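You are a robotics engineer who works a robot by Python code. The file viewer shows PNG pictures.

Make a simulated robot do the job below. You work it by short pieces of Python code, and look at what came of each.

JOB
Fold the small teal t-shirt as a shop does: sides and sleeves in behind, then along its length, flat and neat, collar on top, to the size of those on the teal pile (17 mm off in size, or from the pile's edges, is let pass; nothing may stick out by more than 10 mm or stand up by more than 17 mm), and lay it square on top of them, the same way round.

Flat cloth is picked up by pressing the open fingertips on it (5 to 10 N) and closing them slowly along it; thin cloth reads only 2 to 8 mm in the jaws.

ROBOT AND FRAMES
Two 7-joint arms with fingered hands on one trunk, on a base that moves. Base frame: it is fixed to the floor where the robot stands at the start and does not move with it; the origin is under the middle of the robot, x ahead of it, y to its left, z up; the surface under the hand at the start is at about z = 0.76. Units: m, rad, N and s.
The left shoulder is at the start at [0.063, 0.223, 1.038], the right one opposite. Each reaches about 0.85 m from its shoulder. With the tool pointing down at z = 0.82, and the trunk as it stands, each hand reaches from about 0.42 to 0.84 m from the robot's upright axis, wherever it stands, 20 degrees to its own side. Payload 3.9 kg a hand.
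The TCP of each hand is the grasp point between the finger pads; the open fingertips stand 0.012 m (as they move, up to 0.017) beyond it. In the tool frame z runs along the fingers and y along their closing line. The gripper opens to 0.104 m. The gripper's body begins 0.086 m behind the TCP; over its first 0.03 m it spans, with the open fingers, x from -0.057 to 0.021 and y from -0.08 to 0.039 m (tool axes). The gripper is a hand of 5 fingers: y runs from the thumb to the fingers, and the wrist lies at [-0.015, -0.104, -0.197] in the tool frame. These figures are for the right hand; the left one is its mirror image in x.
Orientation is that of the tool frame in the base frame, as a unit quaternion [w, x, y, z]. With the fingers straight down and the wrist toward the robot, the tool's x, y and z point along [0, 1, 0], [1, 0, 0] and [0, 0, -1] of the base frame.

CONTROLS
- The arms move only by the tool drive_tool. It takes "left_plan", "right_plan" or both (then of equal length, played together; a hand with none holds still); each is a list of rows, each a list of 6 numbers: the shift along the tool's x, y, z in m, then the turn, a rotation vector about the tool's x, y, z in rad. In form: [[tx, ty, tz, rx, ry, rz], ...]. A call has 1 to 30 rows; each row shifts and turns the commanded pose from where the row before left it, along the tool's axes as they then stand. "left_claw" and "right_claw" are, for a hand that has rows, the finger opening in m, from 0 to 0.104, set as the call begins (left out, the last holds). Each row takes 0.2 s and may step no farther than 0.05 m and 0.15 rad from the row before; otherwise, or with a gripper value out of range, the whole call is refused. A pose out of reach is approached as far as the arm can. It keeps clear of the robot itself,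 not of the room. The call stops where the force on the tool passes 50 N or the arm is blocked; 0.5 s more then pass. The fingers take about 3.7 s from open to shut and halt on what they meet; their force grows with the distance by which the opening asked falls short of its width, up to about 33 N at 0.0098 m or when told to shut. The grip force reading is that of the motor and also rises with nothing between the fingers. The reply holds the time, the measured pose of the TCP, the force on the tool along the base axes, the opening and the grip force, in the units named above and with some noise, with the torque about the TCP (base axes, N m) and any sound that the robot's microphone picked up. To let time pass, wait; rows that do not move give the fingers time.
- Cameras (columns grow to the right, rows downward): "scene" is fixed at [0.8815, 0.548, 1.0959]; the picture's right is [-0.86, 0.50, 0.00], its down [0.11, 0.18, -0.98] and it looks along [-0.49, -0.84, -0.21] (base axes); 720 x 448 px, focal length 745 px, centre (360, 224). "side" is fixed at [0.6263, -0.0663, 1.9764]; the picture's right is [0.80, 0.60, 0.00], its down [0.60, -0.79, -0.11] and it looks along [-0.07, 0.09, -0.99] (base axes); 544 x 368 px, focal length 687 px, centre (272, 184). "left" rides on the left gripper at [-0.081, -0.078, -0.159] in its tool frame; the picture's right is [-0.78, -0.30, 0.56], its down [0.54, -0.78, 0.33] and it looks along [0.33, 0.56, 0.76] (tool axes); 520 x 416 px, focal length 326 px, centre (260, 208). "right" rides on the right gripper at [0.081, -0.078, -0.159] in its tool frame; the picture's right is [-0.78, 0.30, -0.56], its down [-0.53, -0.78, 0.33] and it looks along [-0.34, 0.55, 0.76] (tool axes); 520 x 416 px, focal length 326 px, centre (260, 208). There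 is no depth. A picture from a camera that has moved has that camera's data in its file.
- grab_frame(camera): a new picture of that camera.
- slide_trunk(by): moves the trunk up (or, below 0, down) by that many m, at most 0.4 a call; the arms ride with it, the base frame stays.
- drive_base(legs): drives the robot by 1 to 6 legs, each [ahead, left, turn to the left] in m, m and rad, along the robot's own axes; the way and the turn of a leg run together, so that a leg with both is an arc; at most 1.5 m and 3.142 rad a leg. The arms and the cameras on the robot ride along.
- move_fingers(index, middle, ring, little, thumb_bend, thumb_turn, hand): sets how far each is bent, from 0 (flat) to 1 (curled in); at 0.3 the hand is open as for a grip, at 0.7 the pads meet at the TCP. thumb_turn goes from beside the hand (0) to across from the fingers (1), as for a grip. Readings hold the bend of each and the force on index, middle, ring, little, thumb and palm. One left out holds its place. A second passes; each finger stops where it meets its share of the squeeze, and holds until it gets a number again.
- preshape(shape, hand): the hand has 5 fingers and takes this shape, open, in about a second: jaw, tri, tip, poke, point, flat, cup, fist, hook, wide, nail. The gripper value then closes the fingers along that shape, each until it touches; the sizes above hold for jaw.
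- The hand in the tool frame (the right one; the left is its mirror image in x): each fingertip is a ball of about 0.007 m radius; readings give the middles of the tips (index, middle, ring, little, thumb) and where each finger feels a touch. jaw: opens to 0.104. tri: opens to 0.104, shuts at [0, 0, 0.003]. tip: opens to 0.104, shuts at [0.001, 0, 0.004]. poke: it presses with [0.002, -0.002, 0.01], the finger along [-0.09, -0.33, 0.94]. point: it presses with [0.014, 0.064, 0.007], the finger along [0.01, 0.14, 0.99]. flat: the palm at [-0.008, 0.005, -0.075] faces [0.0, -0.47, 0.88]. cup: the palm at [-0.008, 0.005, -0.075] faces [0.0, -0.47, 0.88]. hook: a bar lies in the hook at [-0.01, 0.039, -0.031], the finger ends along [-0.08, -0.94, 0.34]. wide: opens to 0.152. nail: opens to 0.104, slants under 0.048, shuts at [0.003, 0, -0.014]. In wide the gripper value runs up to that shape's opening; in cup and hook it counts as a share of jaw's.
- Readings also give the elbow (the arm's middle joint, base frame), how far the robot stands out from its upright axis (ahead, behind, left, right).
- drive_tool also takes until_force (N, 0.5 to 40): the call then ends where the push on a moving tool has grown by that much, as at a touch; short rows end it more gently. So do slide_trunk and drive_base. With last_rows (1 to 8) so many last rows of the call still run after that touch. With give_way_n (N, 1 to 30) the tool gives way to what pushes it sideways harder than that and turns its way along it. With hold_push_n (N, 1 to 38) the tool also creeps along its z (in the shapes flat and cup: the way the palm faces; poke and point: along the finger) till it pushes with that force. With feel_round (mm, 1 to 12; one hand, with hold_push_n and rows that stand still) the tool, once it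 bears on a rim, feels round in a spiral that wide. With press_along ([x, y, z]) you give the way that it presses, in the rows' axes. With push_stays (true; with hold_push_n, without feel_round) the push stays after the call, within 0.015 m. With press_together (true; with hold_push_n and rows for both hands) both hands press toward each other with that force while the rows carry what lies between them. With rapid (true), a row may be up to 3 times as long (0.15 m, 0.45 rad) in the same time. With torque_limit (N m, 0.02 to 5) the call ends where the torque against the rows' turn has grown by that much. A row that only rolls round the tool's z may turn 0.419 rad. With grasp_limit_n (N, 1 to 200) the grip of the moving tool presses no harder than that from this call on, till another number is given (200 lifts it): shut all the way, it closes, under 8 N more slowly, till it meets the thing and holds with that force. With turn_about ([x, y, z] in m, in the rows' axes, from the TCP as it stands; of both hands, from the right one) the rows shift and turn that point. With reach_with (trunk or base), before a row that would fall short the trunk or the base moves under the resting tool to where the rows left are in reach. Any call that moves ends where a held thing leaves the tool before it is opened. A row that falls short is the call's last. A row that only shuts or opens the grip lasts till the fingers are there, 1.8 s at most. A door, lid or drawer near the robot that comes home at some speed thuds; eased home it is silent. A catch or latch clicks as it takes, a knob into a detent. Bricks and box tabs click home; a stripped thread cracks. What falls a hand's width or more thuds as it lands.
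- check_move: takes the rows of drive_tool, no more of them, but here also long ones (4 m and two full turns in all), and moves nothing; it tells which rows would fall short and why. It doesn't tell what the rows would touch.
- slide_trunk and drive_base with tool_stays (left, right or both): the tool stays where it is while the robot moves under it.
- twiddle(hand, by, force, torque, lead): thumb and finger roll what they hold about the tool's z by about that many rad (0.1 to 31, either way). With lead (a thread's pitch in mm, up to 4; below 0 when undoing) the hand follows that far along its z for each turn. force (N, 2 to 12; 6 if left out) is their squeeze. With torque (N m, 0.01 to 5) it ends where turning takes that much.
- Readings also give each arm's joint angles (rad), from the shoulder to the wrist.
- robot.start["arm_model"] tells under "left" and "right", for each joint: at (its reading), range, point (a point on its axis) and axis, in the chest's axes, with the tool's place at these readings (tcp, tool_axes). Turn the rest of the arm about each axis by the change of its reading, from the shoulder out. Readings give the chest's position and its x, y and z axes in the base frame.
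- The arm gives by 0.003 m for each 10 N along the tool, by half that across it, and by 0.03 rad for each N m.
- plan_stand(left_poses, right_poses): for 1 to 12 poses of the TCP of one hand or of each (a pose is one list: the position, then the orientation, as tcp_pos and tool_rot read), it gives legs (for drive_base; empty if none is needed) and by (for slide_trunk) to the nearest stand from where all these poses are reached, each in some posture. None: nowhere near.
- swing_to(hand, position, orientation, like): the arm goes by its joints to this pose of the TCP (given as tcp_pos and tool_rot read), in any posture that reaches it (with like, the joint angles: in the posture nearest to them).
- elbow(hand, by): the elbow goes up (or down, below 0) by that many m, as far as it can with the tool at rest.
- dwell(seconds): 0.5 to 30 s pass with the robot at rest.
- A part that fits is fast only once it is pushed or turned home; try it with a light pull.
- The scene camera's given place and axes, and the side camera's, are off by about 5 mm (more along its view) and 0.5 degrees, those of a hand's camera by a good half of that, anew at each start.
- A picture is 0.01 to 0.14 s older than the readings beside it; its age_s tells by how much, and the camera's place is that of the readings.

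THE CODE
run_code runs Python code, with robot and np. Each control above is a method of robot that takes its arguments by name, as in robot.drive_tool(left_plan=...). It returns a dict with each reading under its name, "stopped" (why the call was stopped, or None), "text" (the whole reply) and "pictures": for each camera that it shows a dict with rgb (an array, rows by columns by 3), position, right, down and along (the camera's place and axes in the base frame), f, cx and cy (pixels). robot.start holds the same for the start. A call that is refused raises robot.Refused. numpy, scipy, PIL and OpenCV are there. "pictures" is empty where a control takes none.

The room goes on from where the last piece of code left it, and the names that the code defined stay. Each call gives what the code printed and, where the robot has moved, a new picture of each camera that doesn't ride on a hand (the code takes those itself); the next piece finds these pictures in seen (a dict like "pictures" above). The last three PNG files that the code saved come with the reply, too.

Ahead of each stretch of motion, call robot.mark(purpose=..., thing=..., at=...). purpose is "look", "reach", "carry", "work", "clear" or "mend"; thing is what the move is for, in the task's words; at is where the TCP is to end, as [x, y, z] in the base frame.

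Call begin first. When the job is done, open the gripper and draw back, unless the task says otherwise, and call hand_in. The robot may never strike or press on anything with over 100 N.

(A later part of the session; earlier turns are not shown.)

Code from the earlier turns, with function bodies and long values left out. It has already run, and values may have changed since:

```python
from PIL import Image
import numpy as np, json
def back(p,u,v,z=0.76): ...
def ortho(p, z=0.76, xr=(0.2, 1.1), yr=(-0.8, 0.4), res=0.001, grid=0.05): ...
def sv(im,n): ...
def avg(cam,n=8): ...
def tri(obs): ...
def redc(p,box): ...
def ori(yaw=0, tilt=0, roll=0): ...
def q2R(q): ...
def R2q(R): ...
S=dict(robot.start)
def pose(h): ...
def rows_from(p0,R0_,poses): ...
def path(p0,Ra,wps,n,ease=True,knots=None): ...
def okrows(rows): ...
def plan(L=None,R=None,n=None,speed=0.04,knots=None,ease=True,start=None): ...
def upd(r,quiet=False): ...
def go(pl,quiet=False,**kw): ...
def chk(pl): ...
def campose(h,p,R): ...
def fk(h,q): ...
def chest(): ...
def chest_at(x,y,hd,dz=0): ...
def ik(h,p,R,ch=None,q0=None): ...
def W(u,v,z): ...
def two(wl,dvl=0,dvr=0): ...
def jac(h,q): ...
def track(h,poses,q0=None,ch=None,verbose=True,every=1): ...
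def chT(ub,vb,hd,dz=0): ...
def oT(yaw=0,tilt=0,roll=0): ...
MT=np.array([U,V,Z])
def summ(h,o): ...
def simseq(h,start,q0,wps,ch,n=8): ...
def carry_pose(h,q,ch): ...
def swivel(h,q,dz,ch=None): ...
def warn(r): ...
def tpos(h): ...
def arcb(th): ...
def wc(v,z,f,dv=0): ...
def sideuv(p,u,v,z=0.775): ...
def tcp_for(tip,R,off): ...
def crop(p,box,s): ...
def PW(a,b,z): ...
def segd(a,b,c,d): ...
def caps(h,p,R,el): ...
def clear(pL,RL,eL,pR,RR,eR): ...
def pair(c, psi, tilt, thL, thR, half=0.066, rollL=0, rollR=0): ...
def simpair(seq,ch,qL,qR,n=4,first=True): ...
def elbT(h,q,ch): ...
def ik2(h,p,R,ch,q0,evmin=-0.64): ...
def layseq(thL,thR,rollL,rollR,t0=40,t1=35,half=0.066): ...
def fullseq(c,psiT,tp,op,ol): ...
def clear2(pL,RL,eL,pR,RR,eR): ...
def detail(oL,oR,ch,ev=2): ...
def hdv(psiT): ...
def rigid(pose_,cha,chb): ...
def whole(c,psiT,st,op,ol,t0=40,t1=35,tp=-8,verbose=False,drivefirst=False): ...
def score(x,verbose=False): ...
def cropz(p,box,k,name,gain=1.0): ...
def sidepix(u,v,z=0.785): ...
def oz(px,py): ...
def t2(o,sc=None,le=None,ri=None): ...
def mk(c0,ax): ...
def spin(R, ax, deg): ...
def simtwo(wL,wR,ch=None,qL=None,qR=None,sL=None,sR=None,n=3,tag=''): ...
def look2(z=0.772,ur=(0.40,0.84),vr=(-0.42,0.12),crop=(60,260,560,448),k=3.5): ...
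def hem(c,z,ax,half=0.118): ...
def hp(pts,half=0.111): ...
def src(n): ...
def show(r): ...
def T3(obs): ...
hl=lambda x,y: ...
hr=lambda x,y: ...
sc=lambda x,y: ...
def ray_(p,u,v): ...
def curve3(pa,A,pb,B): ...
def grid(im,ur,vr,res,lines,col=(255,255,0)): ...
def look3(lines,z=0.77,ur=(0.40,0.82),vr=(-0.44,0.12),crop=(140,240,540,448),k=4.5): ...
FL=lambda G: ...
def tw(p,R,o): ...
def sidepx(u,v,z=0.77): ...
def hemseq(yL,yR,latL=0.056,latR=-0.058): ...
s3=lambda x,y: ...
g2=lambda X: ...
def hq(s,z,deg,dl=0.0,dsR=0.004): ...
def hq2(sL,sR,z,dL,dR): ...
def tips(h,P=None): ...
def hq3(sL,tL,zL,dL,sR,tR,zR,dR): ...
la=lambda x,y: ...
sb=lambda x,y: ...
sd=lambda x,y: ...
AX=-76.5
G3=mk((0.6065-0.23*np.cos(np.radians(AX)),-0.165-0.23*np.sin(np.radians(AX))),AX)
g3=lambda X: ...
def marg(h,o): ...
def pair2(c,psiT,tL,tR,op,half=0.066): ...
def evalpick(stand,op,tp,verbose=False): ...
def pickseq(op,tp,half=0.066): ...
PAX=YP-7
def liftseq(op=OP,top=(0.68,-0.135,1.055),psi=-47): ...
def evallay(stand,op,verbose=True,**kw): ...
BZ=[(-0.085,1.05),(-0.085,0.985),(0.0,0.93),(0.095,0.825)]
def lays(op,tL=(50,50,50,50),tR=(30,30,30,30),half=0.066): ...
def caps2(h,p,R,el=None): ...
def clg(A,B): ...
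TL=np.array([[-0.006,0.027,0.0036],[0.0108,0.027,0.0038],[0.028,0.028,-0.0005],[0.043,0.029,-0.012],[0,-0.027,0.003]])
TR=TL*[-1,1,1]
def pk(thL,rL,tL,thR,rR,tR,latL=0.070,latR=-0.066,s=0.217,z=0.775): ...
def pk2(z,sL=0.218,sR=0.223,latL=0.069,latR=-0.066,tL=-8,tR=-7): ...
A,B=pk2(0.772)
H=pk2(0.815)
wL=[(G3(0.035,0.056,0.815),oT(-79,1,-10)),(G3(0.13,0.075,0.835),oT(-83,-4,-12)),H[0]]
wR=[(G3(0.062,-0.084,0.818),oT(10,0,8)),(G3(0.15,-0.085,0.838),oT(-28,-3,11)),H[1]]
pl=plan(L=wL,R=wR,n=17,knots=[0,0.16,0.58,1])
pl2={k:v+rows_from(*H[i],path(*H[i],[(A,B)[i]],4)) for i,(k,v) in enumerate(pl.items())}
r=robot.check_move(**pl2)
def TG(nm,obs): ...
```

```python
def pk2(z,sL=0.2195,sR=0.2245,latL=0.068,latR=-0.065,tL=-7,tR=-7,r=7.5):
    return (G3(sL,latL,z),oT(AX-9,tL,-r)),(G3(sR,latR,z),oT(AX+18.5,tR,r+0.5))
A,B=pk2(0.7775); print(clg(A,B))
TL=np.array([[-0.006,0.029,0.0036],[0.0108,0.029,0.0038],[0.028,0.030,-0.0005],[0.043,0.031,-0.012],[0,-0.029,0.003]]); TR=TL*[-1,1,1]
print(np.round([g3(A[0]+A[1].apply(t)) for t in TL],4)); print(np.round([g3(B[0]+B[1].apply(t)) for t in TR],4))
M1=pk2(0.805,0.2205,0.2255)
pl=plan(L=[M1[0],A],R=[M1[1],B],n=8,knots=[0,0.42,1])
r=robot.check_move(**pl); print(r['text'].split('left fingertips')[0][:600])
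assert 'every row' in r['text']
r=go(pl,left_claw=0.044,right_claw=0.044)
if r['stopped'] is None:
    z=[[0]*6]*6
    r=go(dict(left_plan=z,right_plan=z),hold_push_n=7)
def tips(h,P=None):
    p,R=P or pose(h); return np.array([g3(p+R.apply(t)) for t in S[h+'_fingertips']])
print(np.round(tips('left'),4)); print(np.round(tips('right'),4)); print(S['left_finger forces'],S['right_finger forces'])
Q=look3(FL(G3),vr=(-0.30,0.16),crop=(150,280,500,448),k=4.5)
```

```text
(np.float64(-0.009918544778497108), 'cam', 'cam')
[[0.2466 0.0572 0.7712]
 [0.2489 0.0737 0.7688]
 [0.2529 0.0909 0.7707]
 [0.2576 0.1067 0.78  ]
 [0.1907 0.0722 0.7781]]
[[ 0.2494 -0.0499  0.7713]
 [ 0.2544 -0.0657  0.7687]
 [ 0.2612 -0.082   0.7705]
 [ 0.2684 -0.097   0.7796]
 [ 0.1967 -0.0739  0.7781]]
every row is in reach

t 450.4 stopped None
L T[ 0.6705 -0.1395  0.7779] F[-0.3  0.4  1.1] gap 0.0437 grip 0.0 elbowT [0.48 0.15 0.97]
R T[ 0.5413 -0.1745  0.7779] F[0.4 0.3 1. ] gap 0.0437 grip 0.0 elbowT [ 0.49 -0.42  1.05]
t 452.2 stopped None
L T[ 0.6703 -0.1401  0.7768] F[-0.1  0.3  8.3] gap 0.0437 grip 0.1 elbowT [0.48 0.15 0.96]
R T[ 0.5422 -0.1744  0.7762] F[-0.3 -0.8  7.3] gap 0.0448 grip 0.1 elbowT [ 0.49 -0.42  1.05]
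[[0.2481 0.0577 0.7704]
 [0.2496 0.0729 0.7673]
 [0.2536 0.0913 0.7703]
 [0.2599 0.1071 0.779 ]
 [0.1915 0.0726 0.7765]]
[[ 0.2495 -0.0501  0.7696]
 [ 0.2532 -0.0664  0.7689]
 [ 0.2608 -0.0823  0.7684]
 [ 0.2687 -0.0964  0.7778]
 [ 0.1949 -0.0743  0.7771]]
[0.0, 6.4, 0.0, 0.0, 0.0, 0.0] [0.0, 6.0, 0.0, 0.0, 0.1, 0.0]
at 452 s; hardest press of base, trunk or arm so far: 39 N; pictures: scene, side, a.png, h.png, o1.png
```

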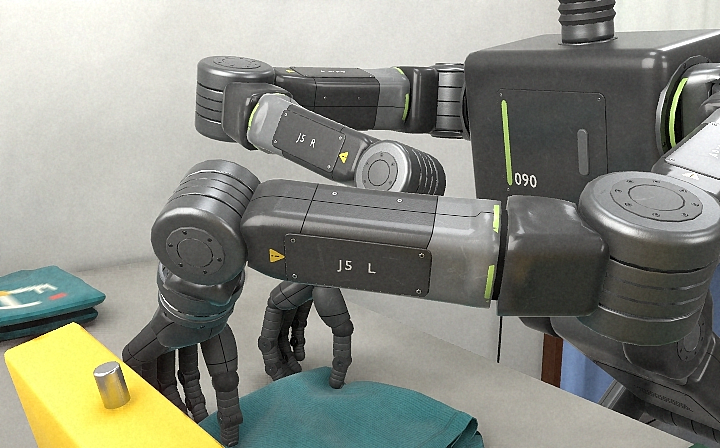

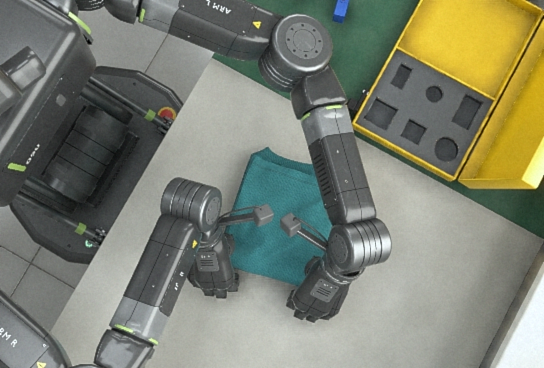

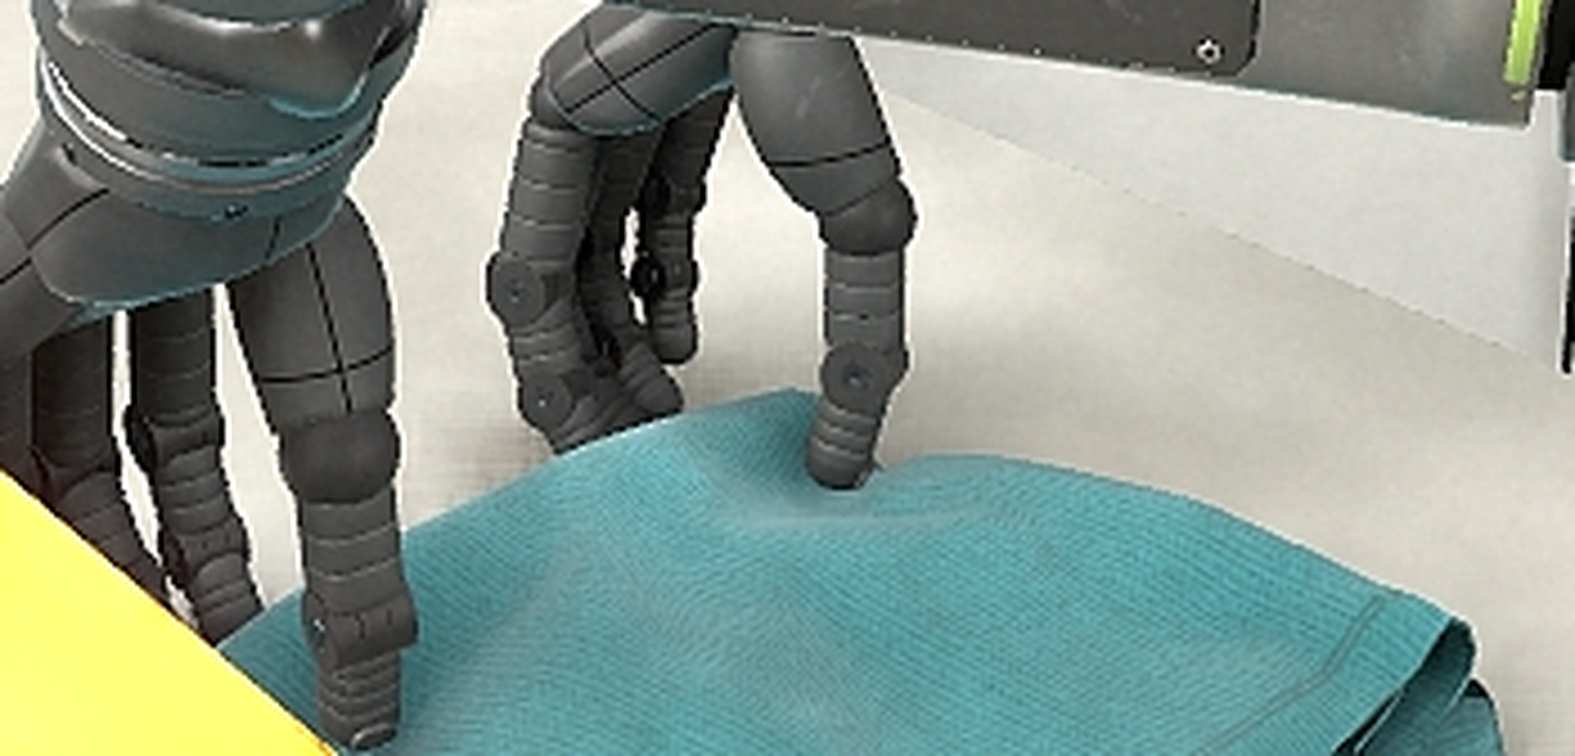

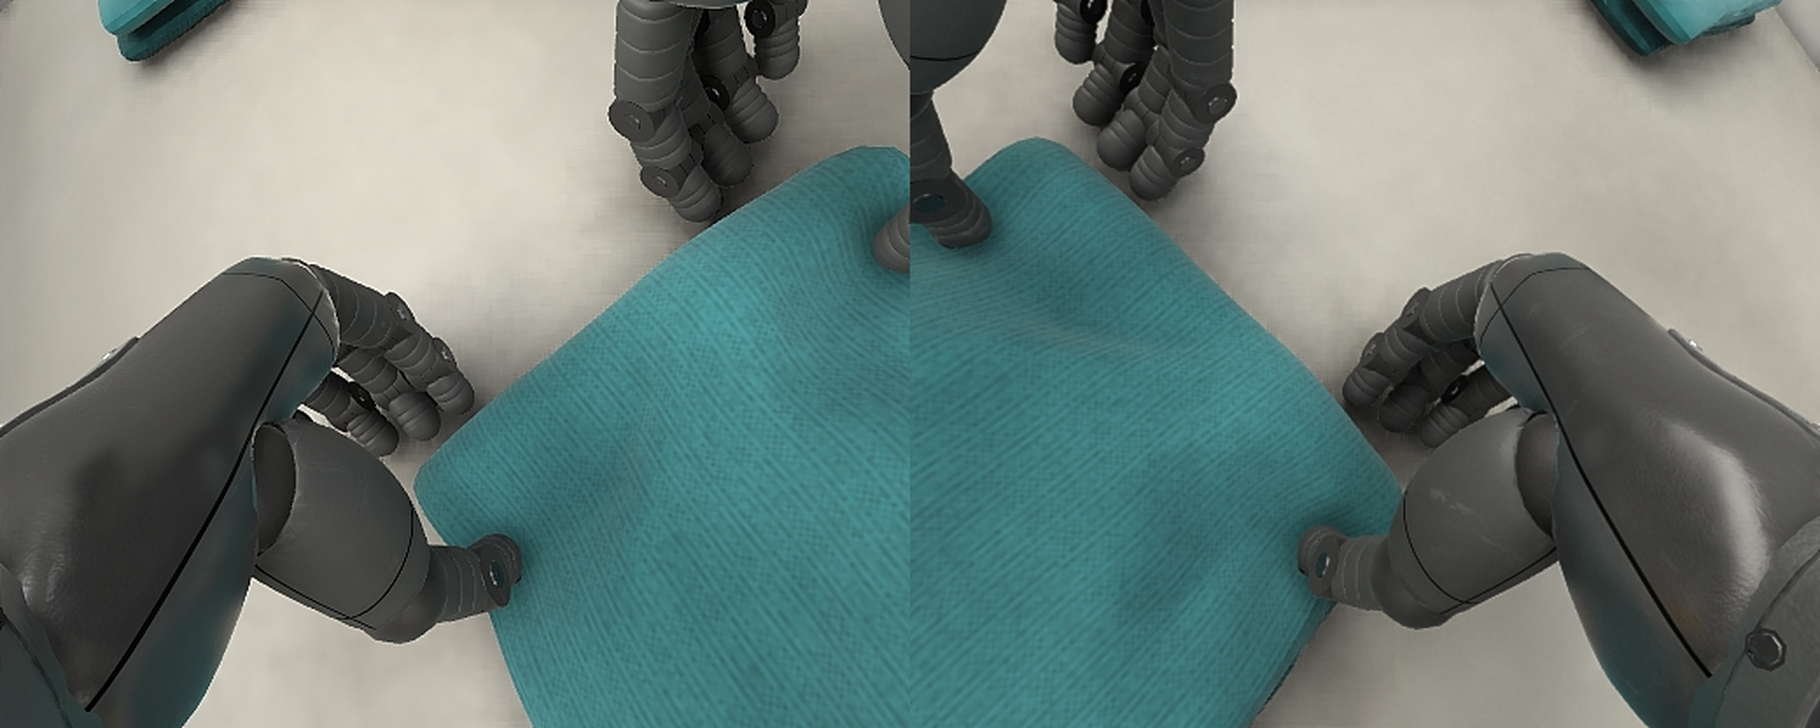

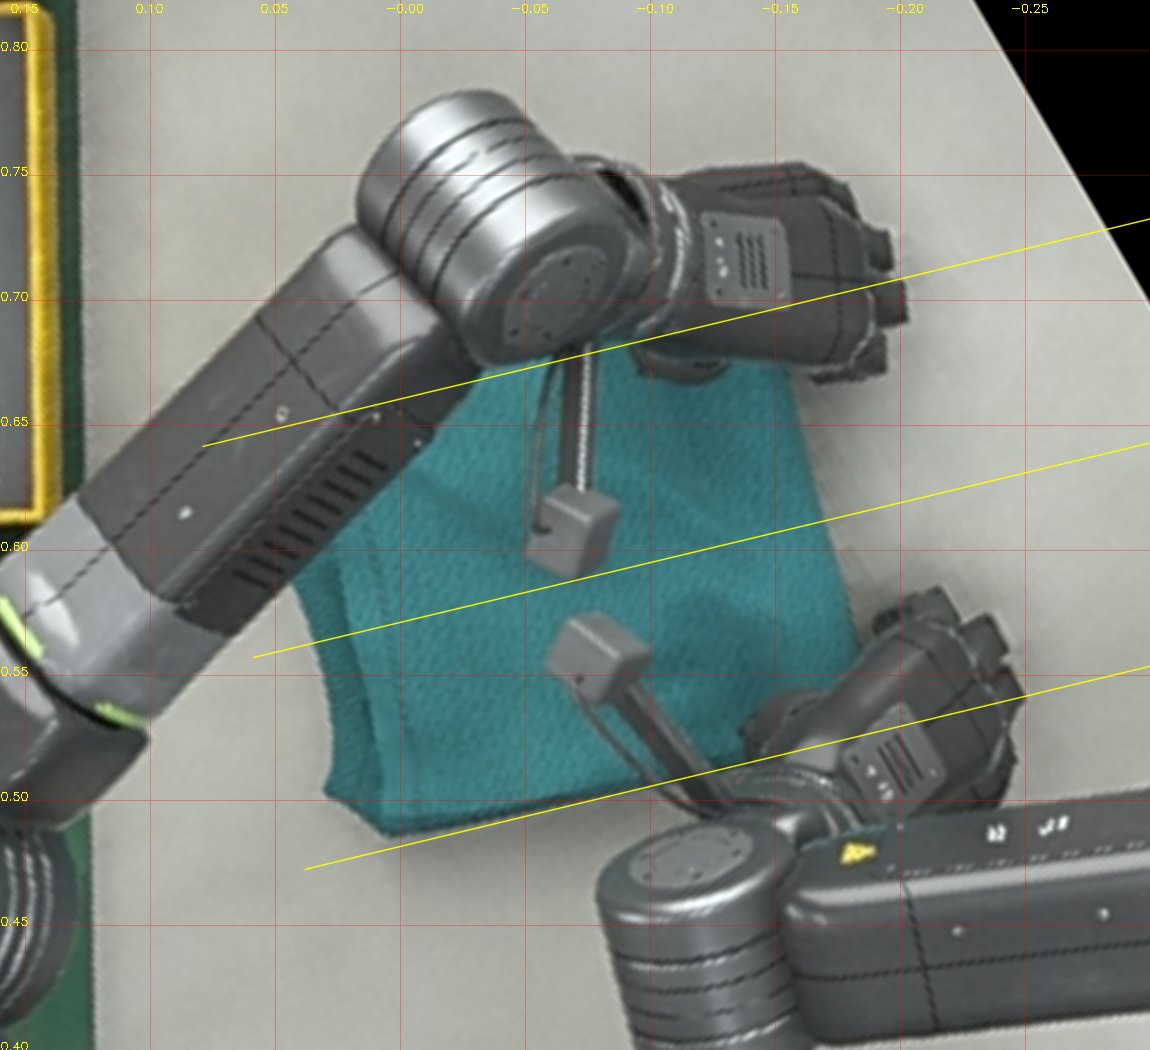

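```python
z=[[0]*6]*12
r=go(dict(left_plan=z,right_plan=z),hold_push_n=6,left_claw=0.0,right_claw=0.0,grasp_limit_n=16)
print(np.round(tips('left'),4)); print(np.round(tips('right'),4)); print(S['left_finger forces'],S['right_finger forces'])
Q=look3(FL(G3),vr=(-0.30,0.16),crop=(150,280,500,448),k=4.5)
```

```text
t 456.9 stopped None
L T[ 0.67   -0.1389  0.7762] F[0.  0.7 5.9] gap 0.0000 grip 16.0 elbowT [0.48 0.15 0.97]
R T[ 0.5425 -0.1729  0.7759] F[-0.5  1.2  7.4] gap 0.0000 grip 16.2 elbowT [ 0.49 -0.42  1.05]
[[0.2181 0.0574 0.7748]
 [0.2219 0.0775 0.7699]
 [0.2225 0.0949 0.7729]
 [0.2286 0.1113 0.7824]
 [0.2011 0.0689 0.7755]]
[[ 0.2236 -0.0606  0.772 ]
 [ 0.2263 -0.0723  0.7687]
 [ 0.2313 -0.0903  0.7708]
 [ 0.2388 -0.1055  0.782 ]
 [ 0.2068 -0.0685  0.7755]]
[0.1, 0.0, 0.1, 0.0, 0.1, 0.0] [0.0, 0.0, 0.0, 0.1, 0.0, 0.0]
at 457 s; hardest press of base, trunk or arm so far: 39 N; pictures: scene, side, a.png, h.png, o1.png
```

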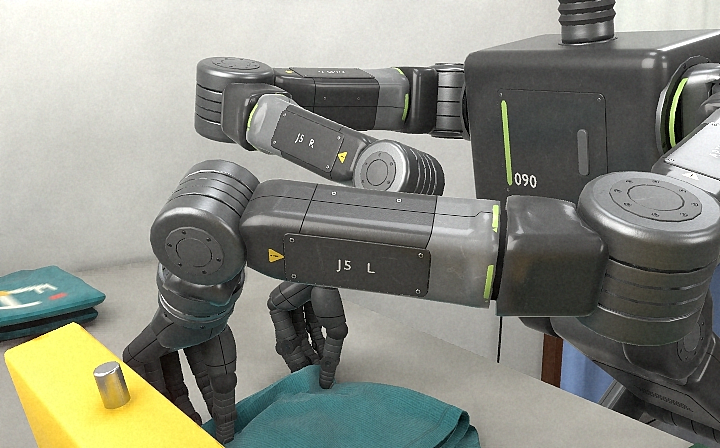

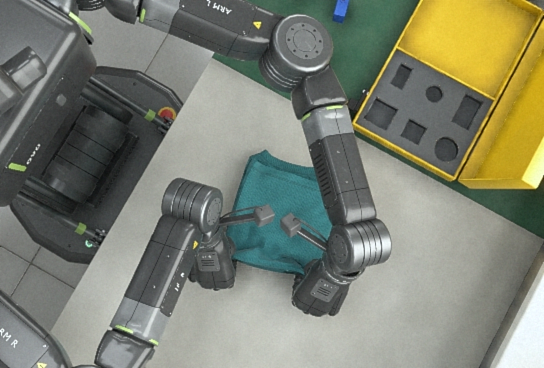

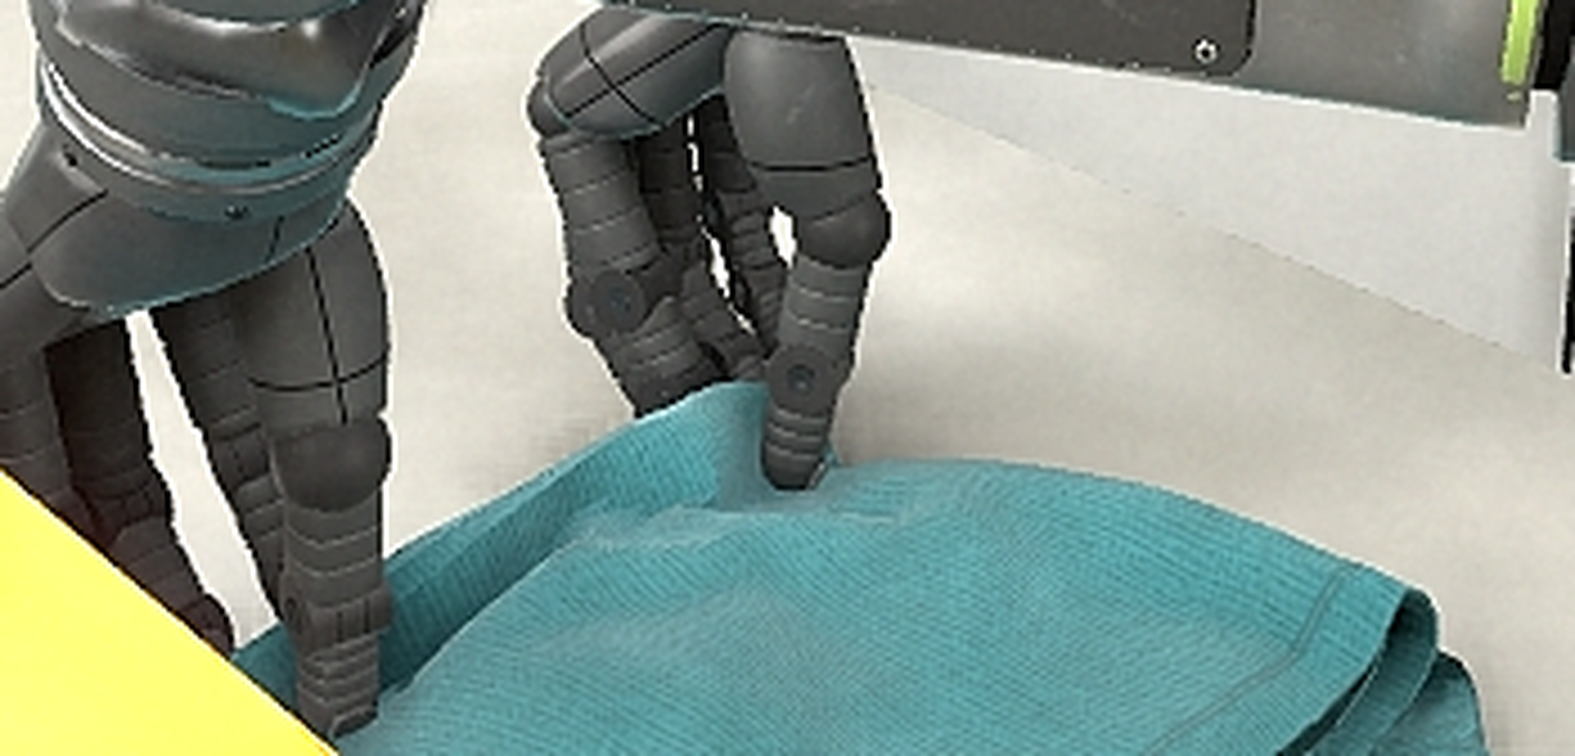

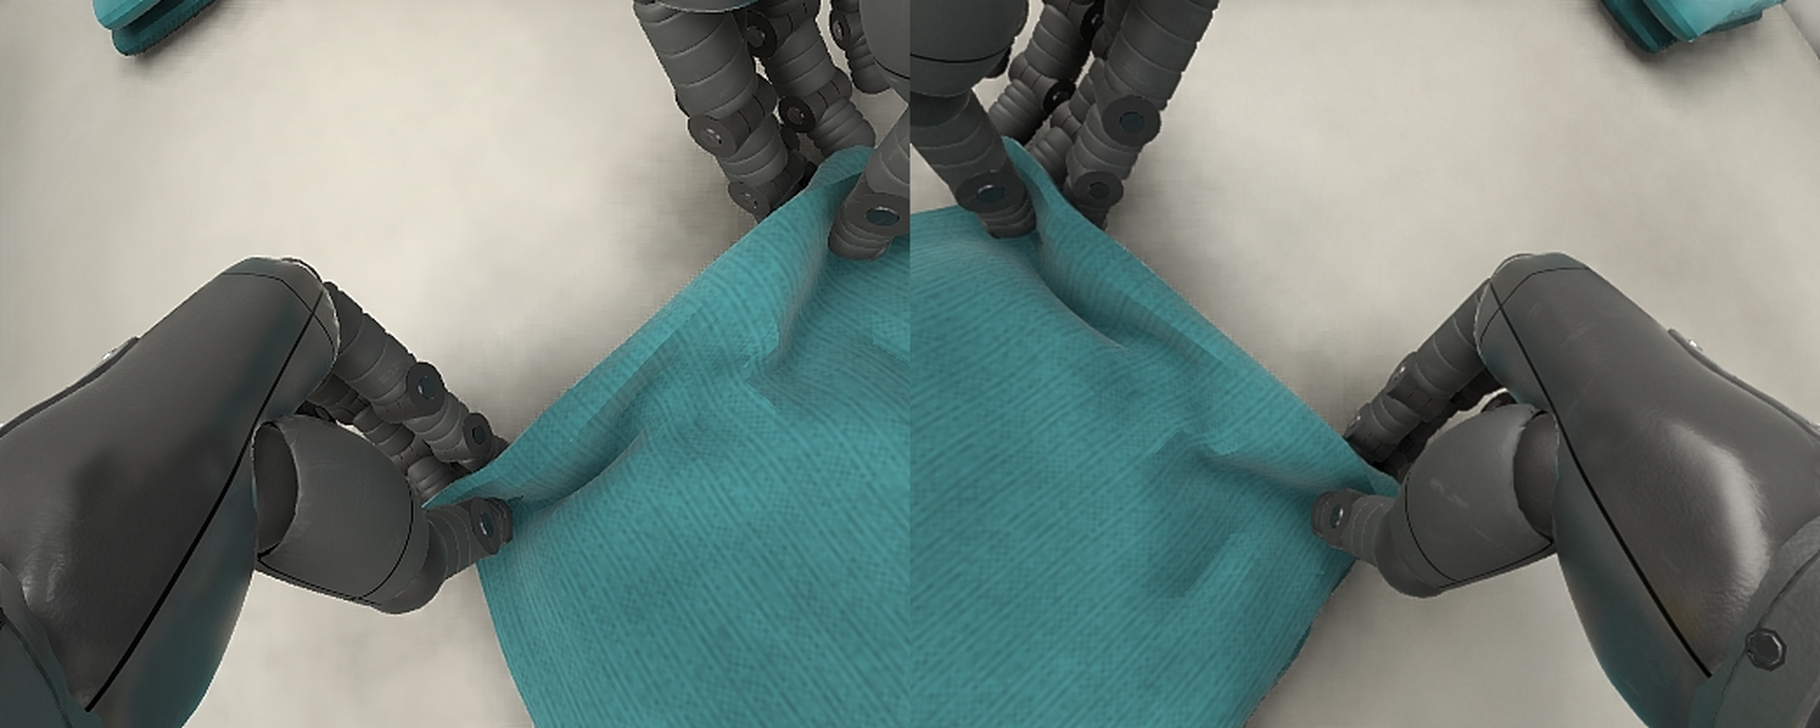

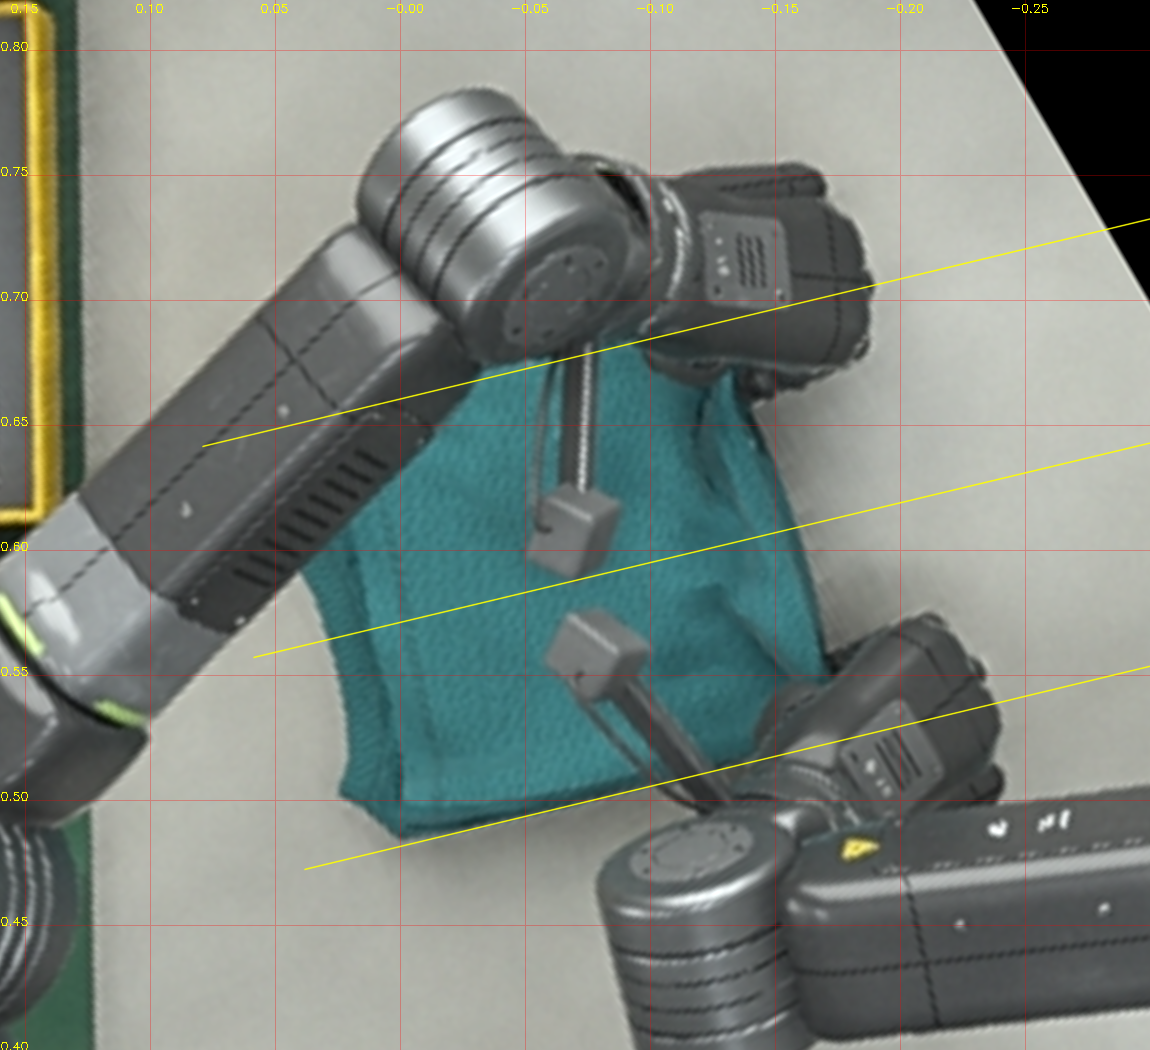

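```python
HALF=0.069
def liftseq():
    return [pair2(G3(0.183,0.001,0.872),AX,8,8,(9,18.5,7.5,9),HALF),
            pair2(G3(0.135,0.025,0.962),AX+12,23,23,(6,15,6,11),HALF),
            pair2(W(0.675,-0.115,1.05),-47,35,35,(3,11,4,13),HALF)]
s=liftseq()
print([np.round(MT@((a[0]+b[0])/2),3) for a,b in s],[clg(*x) for x in s])
stA=simtwo([x[0] for x in s],[x[1] for x in s],n=5,tag='lift')
pl=plan(L=[x[0] for x in s],R=[x[1] for x in s],n=26)
r=robot.check_move(**pl); print(r['text'].split('left fingertips')[0][:600])
def lays(op,tL=(38,38,36,34),tR=(38,38,36,34),half=HALF):
    return [pair2(PW(0,b,z),PAX,a,c,op,half) for (b,z),a,c in zip(BZ,tL,tR)]
for stand in [(0.187,-0.226,-41),(0.17,-0.24,-40),(0.16,-0.25,-38),(0.18,-0.25,-36)]:
    evallay(stand,(3,11,4,13))
```

```text
[array([ 0.597, -0.119,  0.872]), array([ 0.609, -0.067,  0.962]), array([ 0.675, -0.115,  1.05 ])] [(np.float64(0.018793017204088266), 'cam', 'cam'), (np.float64(0.021392591446975442), 'cam', 'cam'), (np.float64(0.010200244108057945), 'cam', 'cam')]
lift cl -0.006 cam cam at 0 
     l err 0.000 minmargin j6 0.67 q4min 1.14 elb zmin 0.967 (u 0.48) v[0.16,0.29] [ 1.6  0.7 -1.   1.6  1.6 -0.8 -0.1] 
     r err 0.000 minmargin j6 0.00 q4min 1.76 elb zmin 1.060 (u 0.49) v[-0.41,-0.28] [ 2.5  0.1 -1.9  1.9  1.1 -1.8  2.3]
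every row is in reach

(0.187, -0.226, -41) (3, 11, 4, 13) after drive [ 0.63 -0.58  1.05] cl 0.010 cam cam 11 
    l err 0.000 minmargin j2 0.70 q4min 0.76 elb zmin 0.898 (u 0.67) v[-0.25,-0.04] [ 1.6  0.3 -0.9  0.8  1.8 -0.8 -0.7] [ 1.   0.8 -0.8  1.5  1.9 -0.7 -0.8] 
    r err 0.000 minmargin j2 0.08 q4min 1.50 elb zmin 1.093 (u 0.39) v[-0.63,-0.54] [ 2.3  0.1 -2.1  1.5  0.8 -1.5  2.2] [ 2.  -0.3 -2.1  1.5  0.9 -1.8  2.5]
(0.17, -0.24, -40) (3, 11, 4, 13) after drive [ 0.62 -0.58  1.05] cl 0.010 cam cam 11 
    l err 0.000 minmargin j4 0.64 q4min 0.67 elb zmin 0.897 (u 0.65) v[-0.26,-0.06] [ 1.6  0.3 -0.9  0.8  1.8 -0.8 -0.8] [ 1.1  0.8 -0.8  1.4  1.9 -0.7 -0.9] 
    r err 0.000 minmargin j2 0.04 q4min 1.44 elb zmin 1.089 (u 0.39) v[-0.63,-0.54] [ 2.3  0.  -2.1  1.5  0.8 -1.5  2.2] [ 2.  -0.4 -2.1  1.4  0.9 -1.8  2.5]
(0.16, -0.25, -38) (3, 11, 4, 13) after drive [ 0.62 -0.58  1.05] cl 0.010 cam cam 11 
    l err 0.000 minmargin j4 0.51 q4min 0.55 elb zmin 0.895 (u 0.64) v[-0.27,-0.07] [ 1.6  0.2 -0.8  0.6  1.9 -0.9 -0.9] [ 1.1  0.8 -0.8  1.3  1.9 -0.8 -0.9] 
    r err 0.000 minmargin j2 0.03 q4min 1.41 elb zmin 1.087 (u 0.39) v[-0.64,-0.54] [ 2.3  0.  -2.1  1.5  0.8 -1.5  2.2] [ 2.  -0.4 -2.2  1.4  0.9 -1.8  2.5]
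(0.18, -0.25, -36) (3, 11, 4, 13) after drive [ 0.66 -0.56  1.05] cl 0.010 cam cam 11 
    l err 0.000 minmargin j2 0.60 q4min 0.65 elb zmin 0.893 (u 0.65) v[-0.26,-0.06] [ 1.6  0.2 -0.9  0.7  1.8 -0.8 -0.8] [ 1.1  0.7 -0.8  1.4  1.9 -0.7 -0.8] 
    r err 0.000 minmargin j2 0.10 q4min 1.54 elb zmin 1.094 (u 0.41) v[-0.65,-0.55] [ 2.3  0.1 -2.2  1.6  0.8 -1.6  2.2] [ 2.  -0.3 -2.1  1.5  0.9 -1.8  2.6]
at 457 s; hardest press of base, trunk or arm so far: 39 N; pictures: scene, side
```

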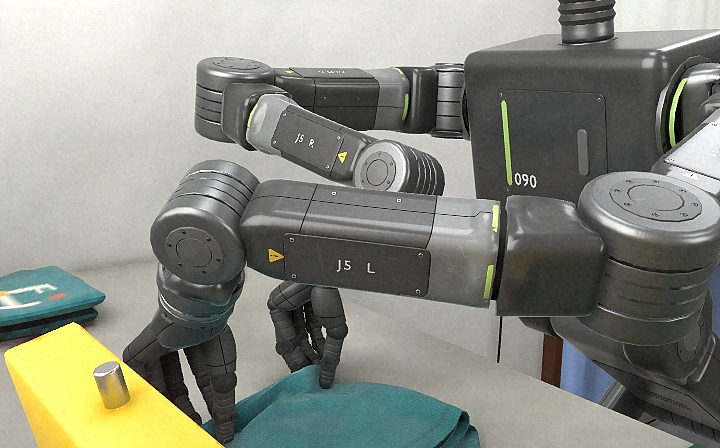

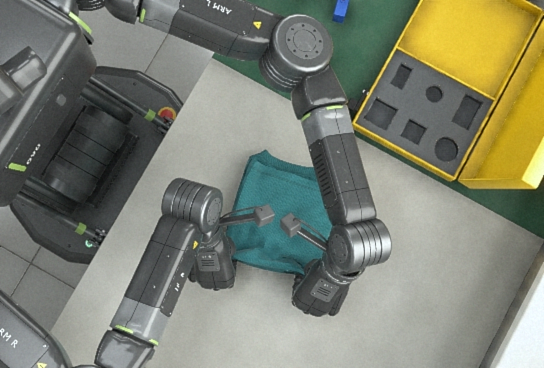

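```python
pl=plan(L=[s[0][0]],R=[s[0][1]],n=10)
robot.mark(purpose='carry',thing='folded teal t-shirt, to the teal pile',at=s[-1][1][0].tolist())
go(pl)
Q=look3(FL(G3),vr=(-0.30,0.16),crop=(150,230,520,448),k=4)
```

```text
t 459.4 stopped None
L T[ 0.6636 -0.1018  0.8685] F[-2.   0.1 -0.2] gap 0.0000 grip 16.0 elbowT [0.46 0.21 0.97]
R T[ 0.5292 -0.1353  0.8688] F[2.4 0.9 0.5] gap 0.0000 grip 16.2 elbowT [ 0.48 -0.33  1.13]
at 459 s; hardest press of base, trunk or arm so far: 39 N; pictures: scene, side, a.png, h.png, o1.png
```

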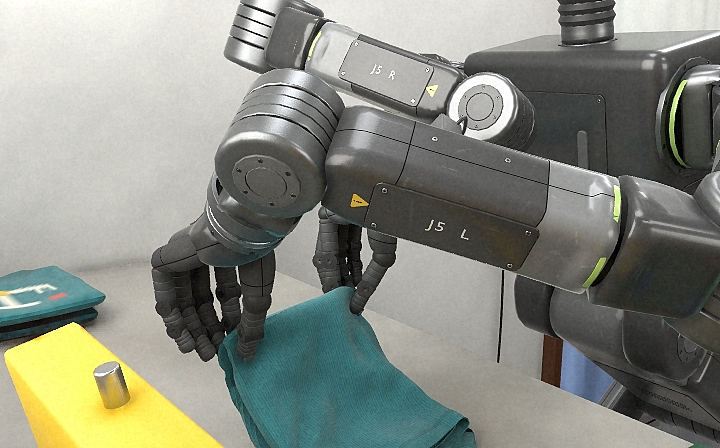

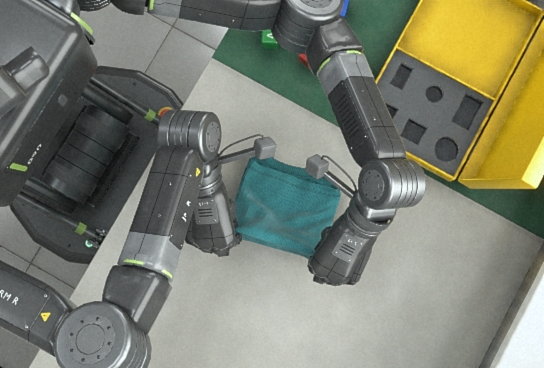

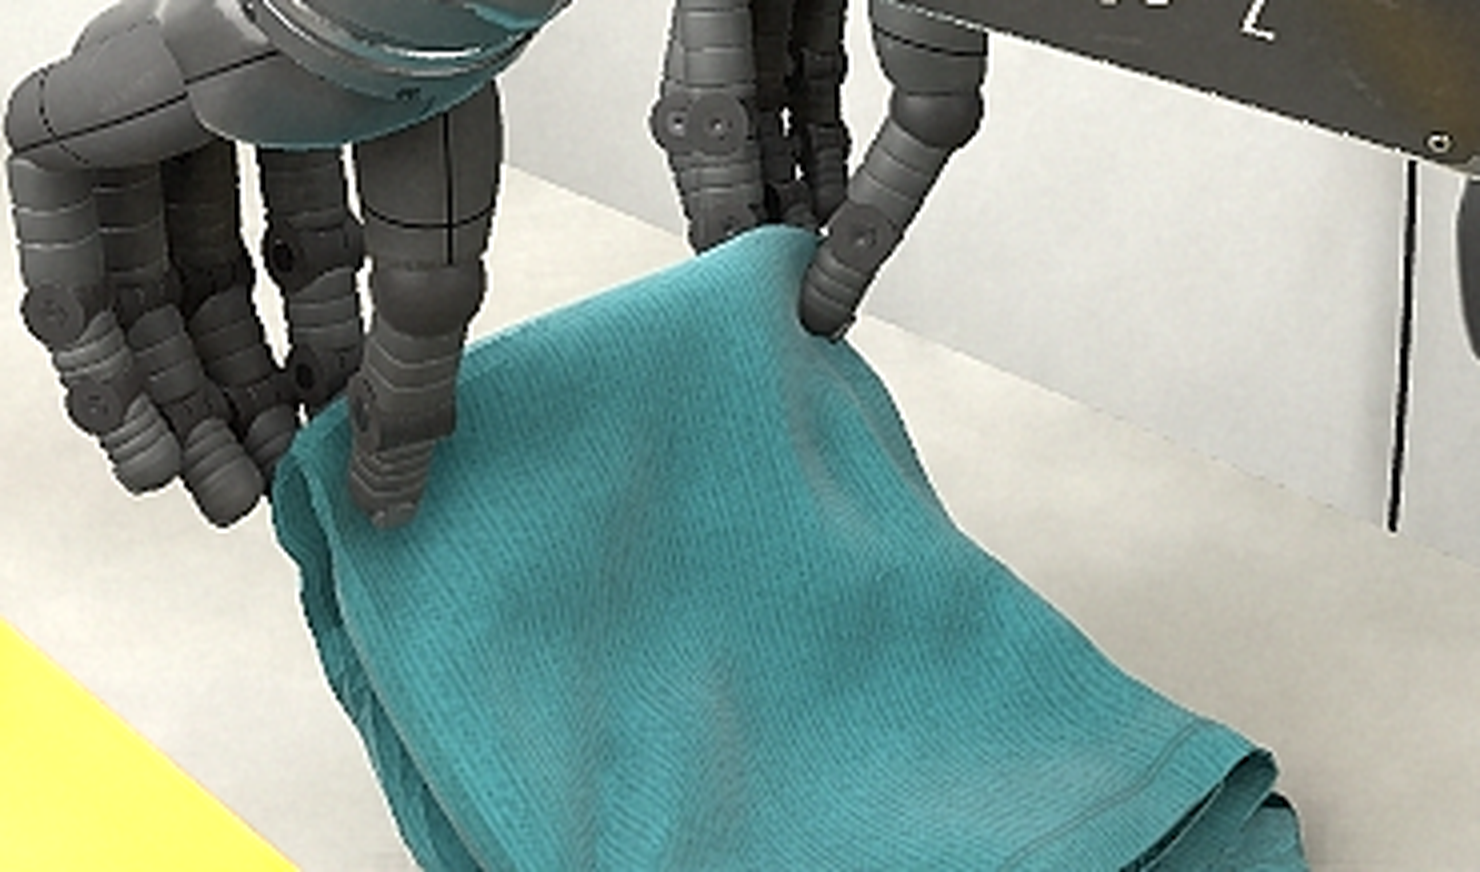

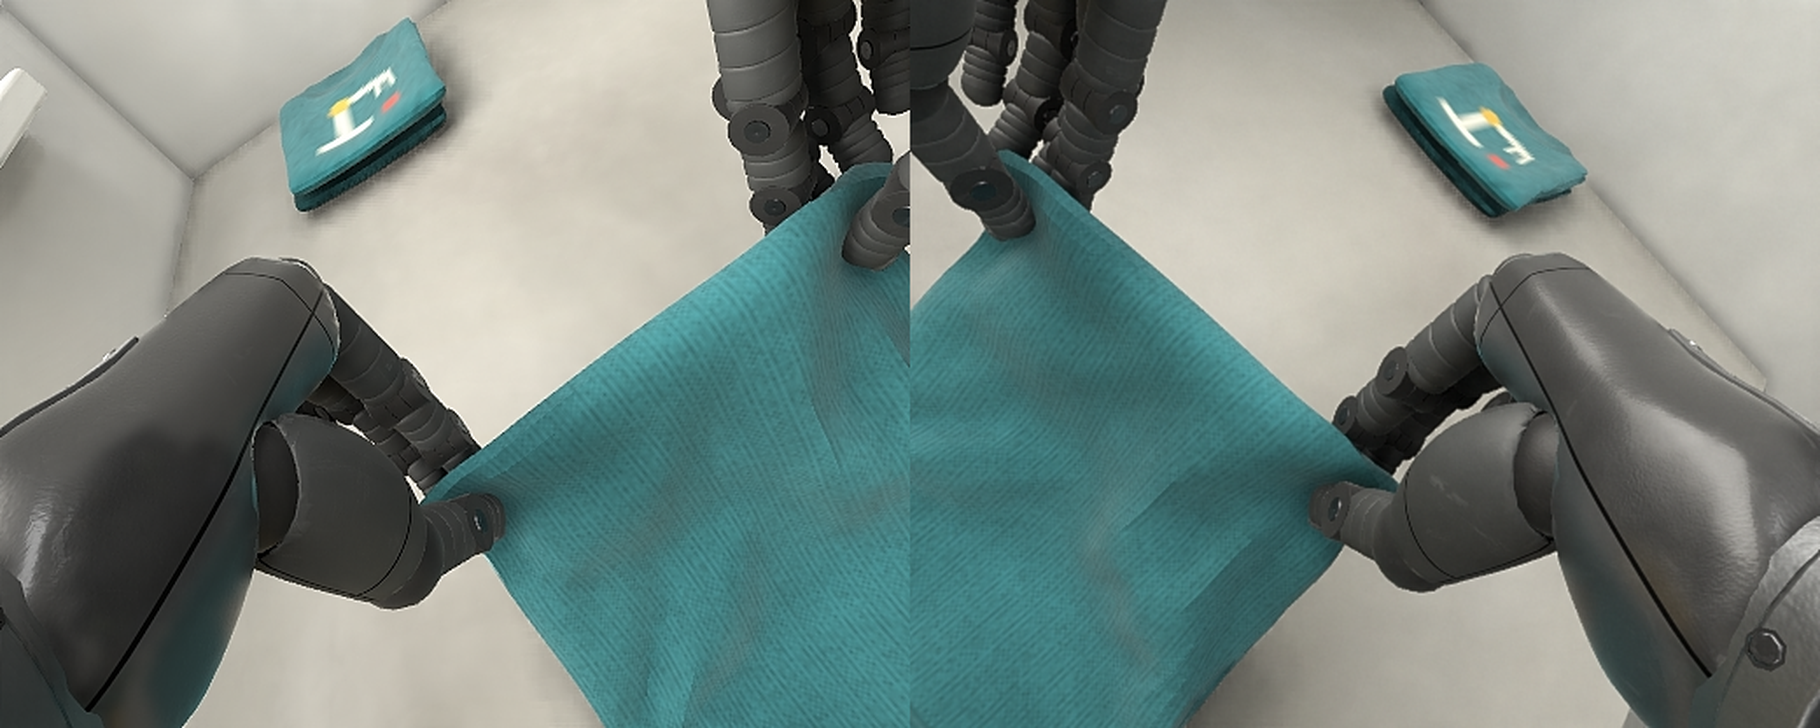

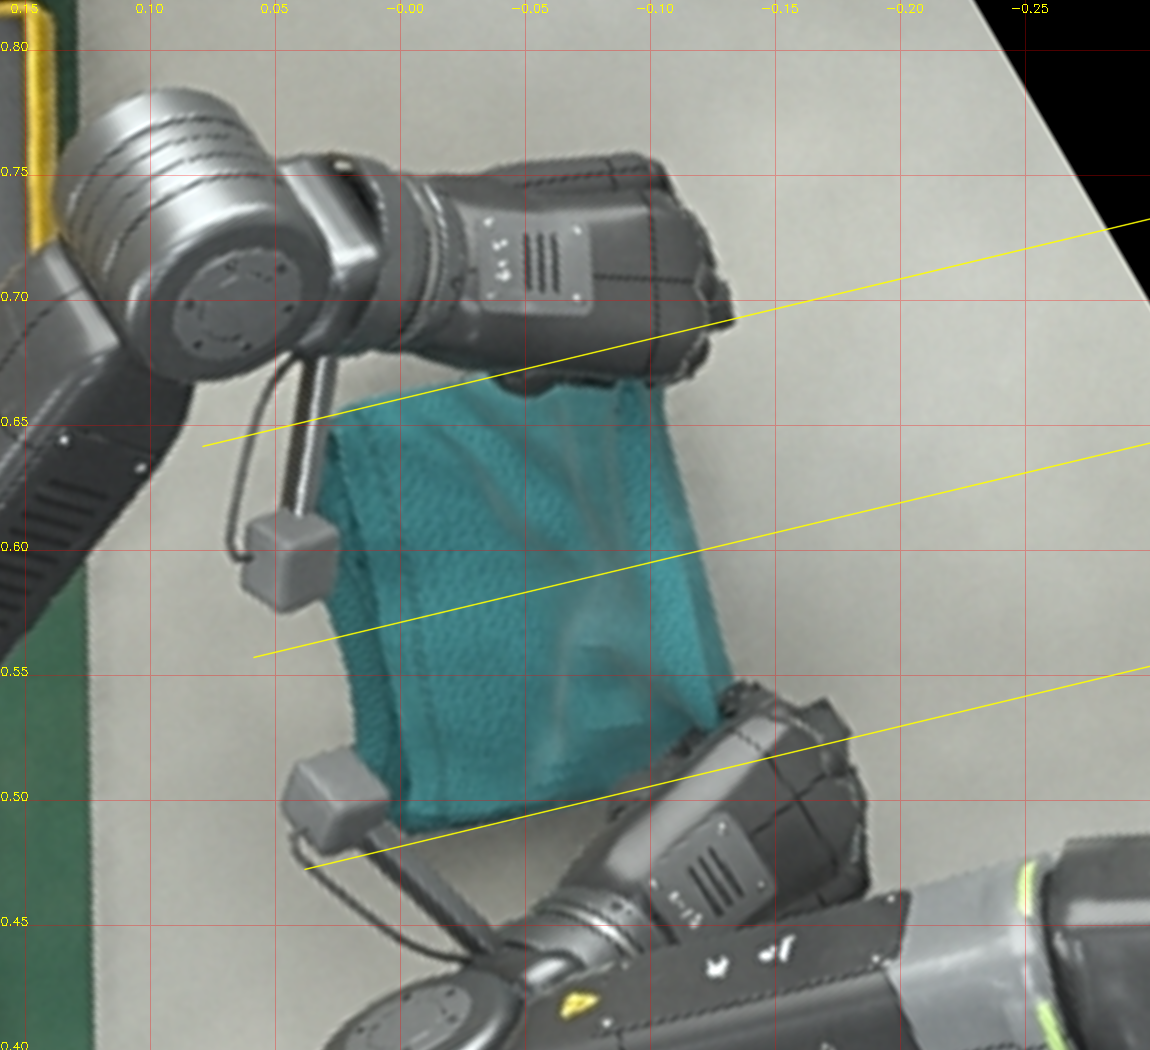

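```python
HALF=0.0678
s=liftseq()
pl=plan(L=[x[0] for x in s[1:]],R=[x[1] for x in s[1:]],n=19,knots=[0,0.5,1])
r=robot.check_move(**pl); print(r['text'].split('left fingertips')[0][:600])
assert 'every row' in r['text']
go(pl)
Q={c:avg(c,3) for c in ['scene','side','left','right']}
cropz(Q['scene'],(60,0,460,448),2.6,'a.png',1.3)
Image.fromarray(np.hstack([Q['left']['rgb'],Q['right']['rgb']])).resize((1820,728),Image.LANCZOS).save('h.png')
```

```text
every row is in reach

t 464.6 stopped None
L T[ 0.7241 -0.0699  1.0508] F[-1.2 -0.3  0.2] gap 0.0000 grip 16.2 elbowT [0.42 0.28 1.01]
R T[ 0.624  -0.1612  1.0504] F[0.8 1.6 0.5] gap 0.0000 grip 15.9 elbowT [ 0.41 -0.38  1.26]
at 465 s; hardest press of base, trunk or arm so far: 39 N; pictures: scene, side, a.png, h.png
```

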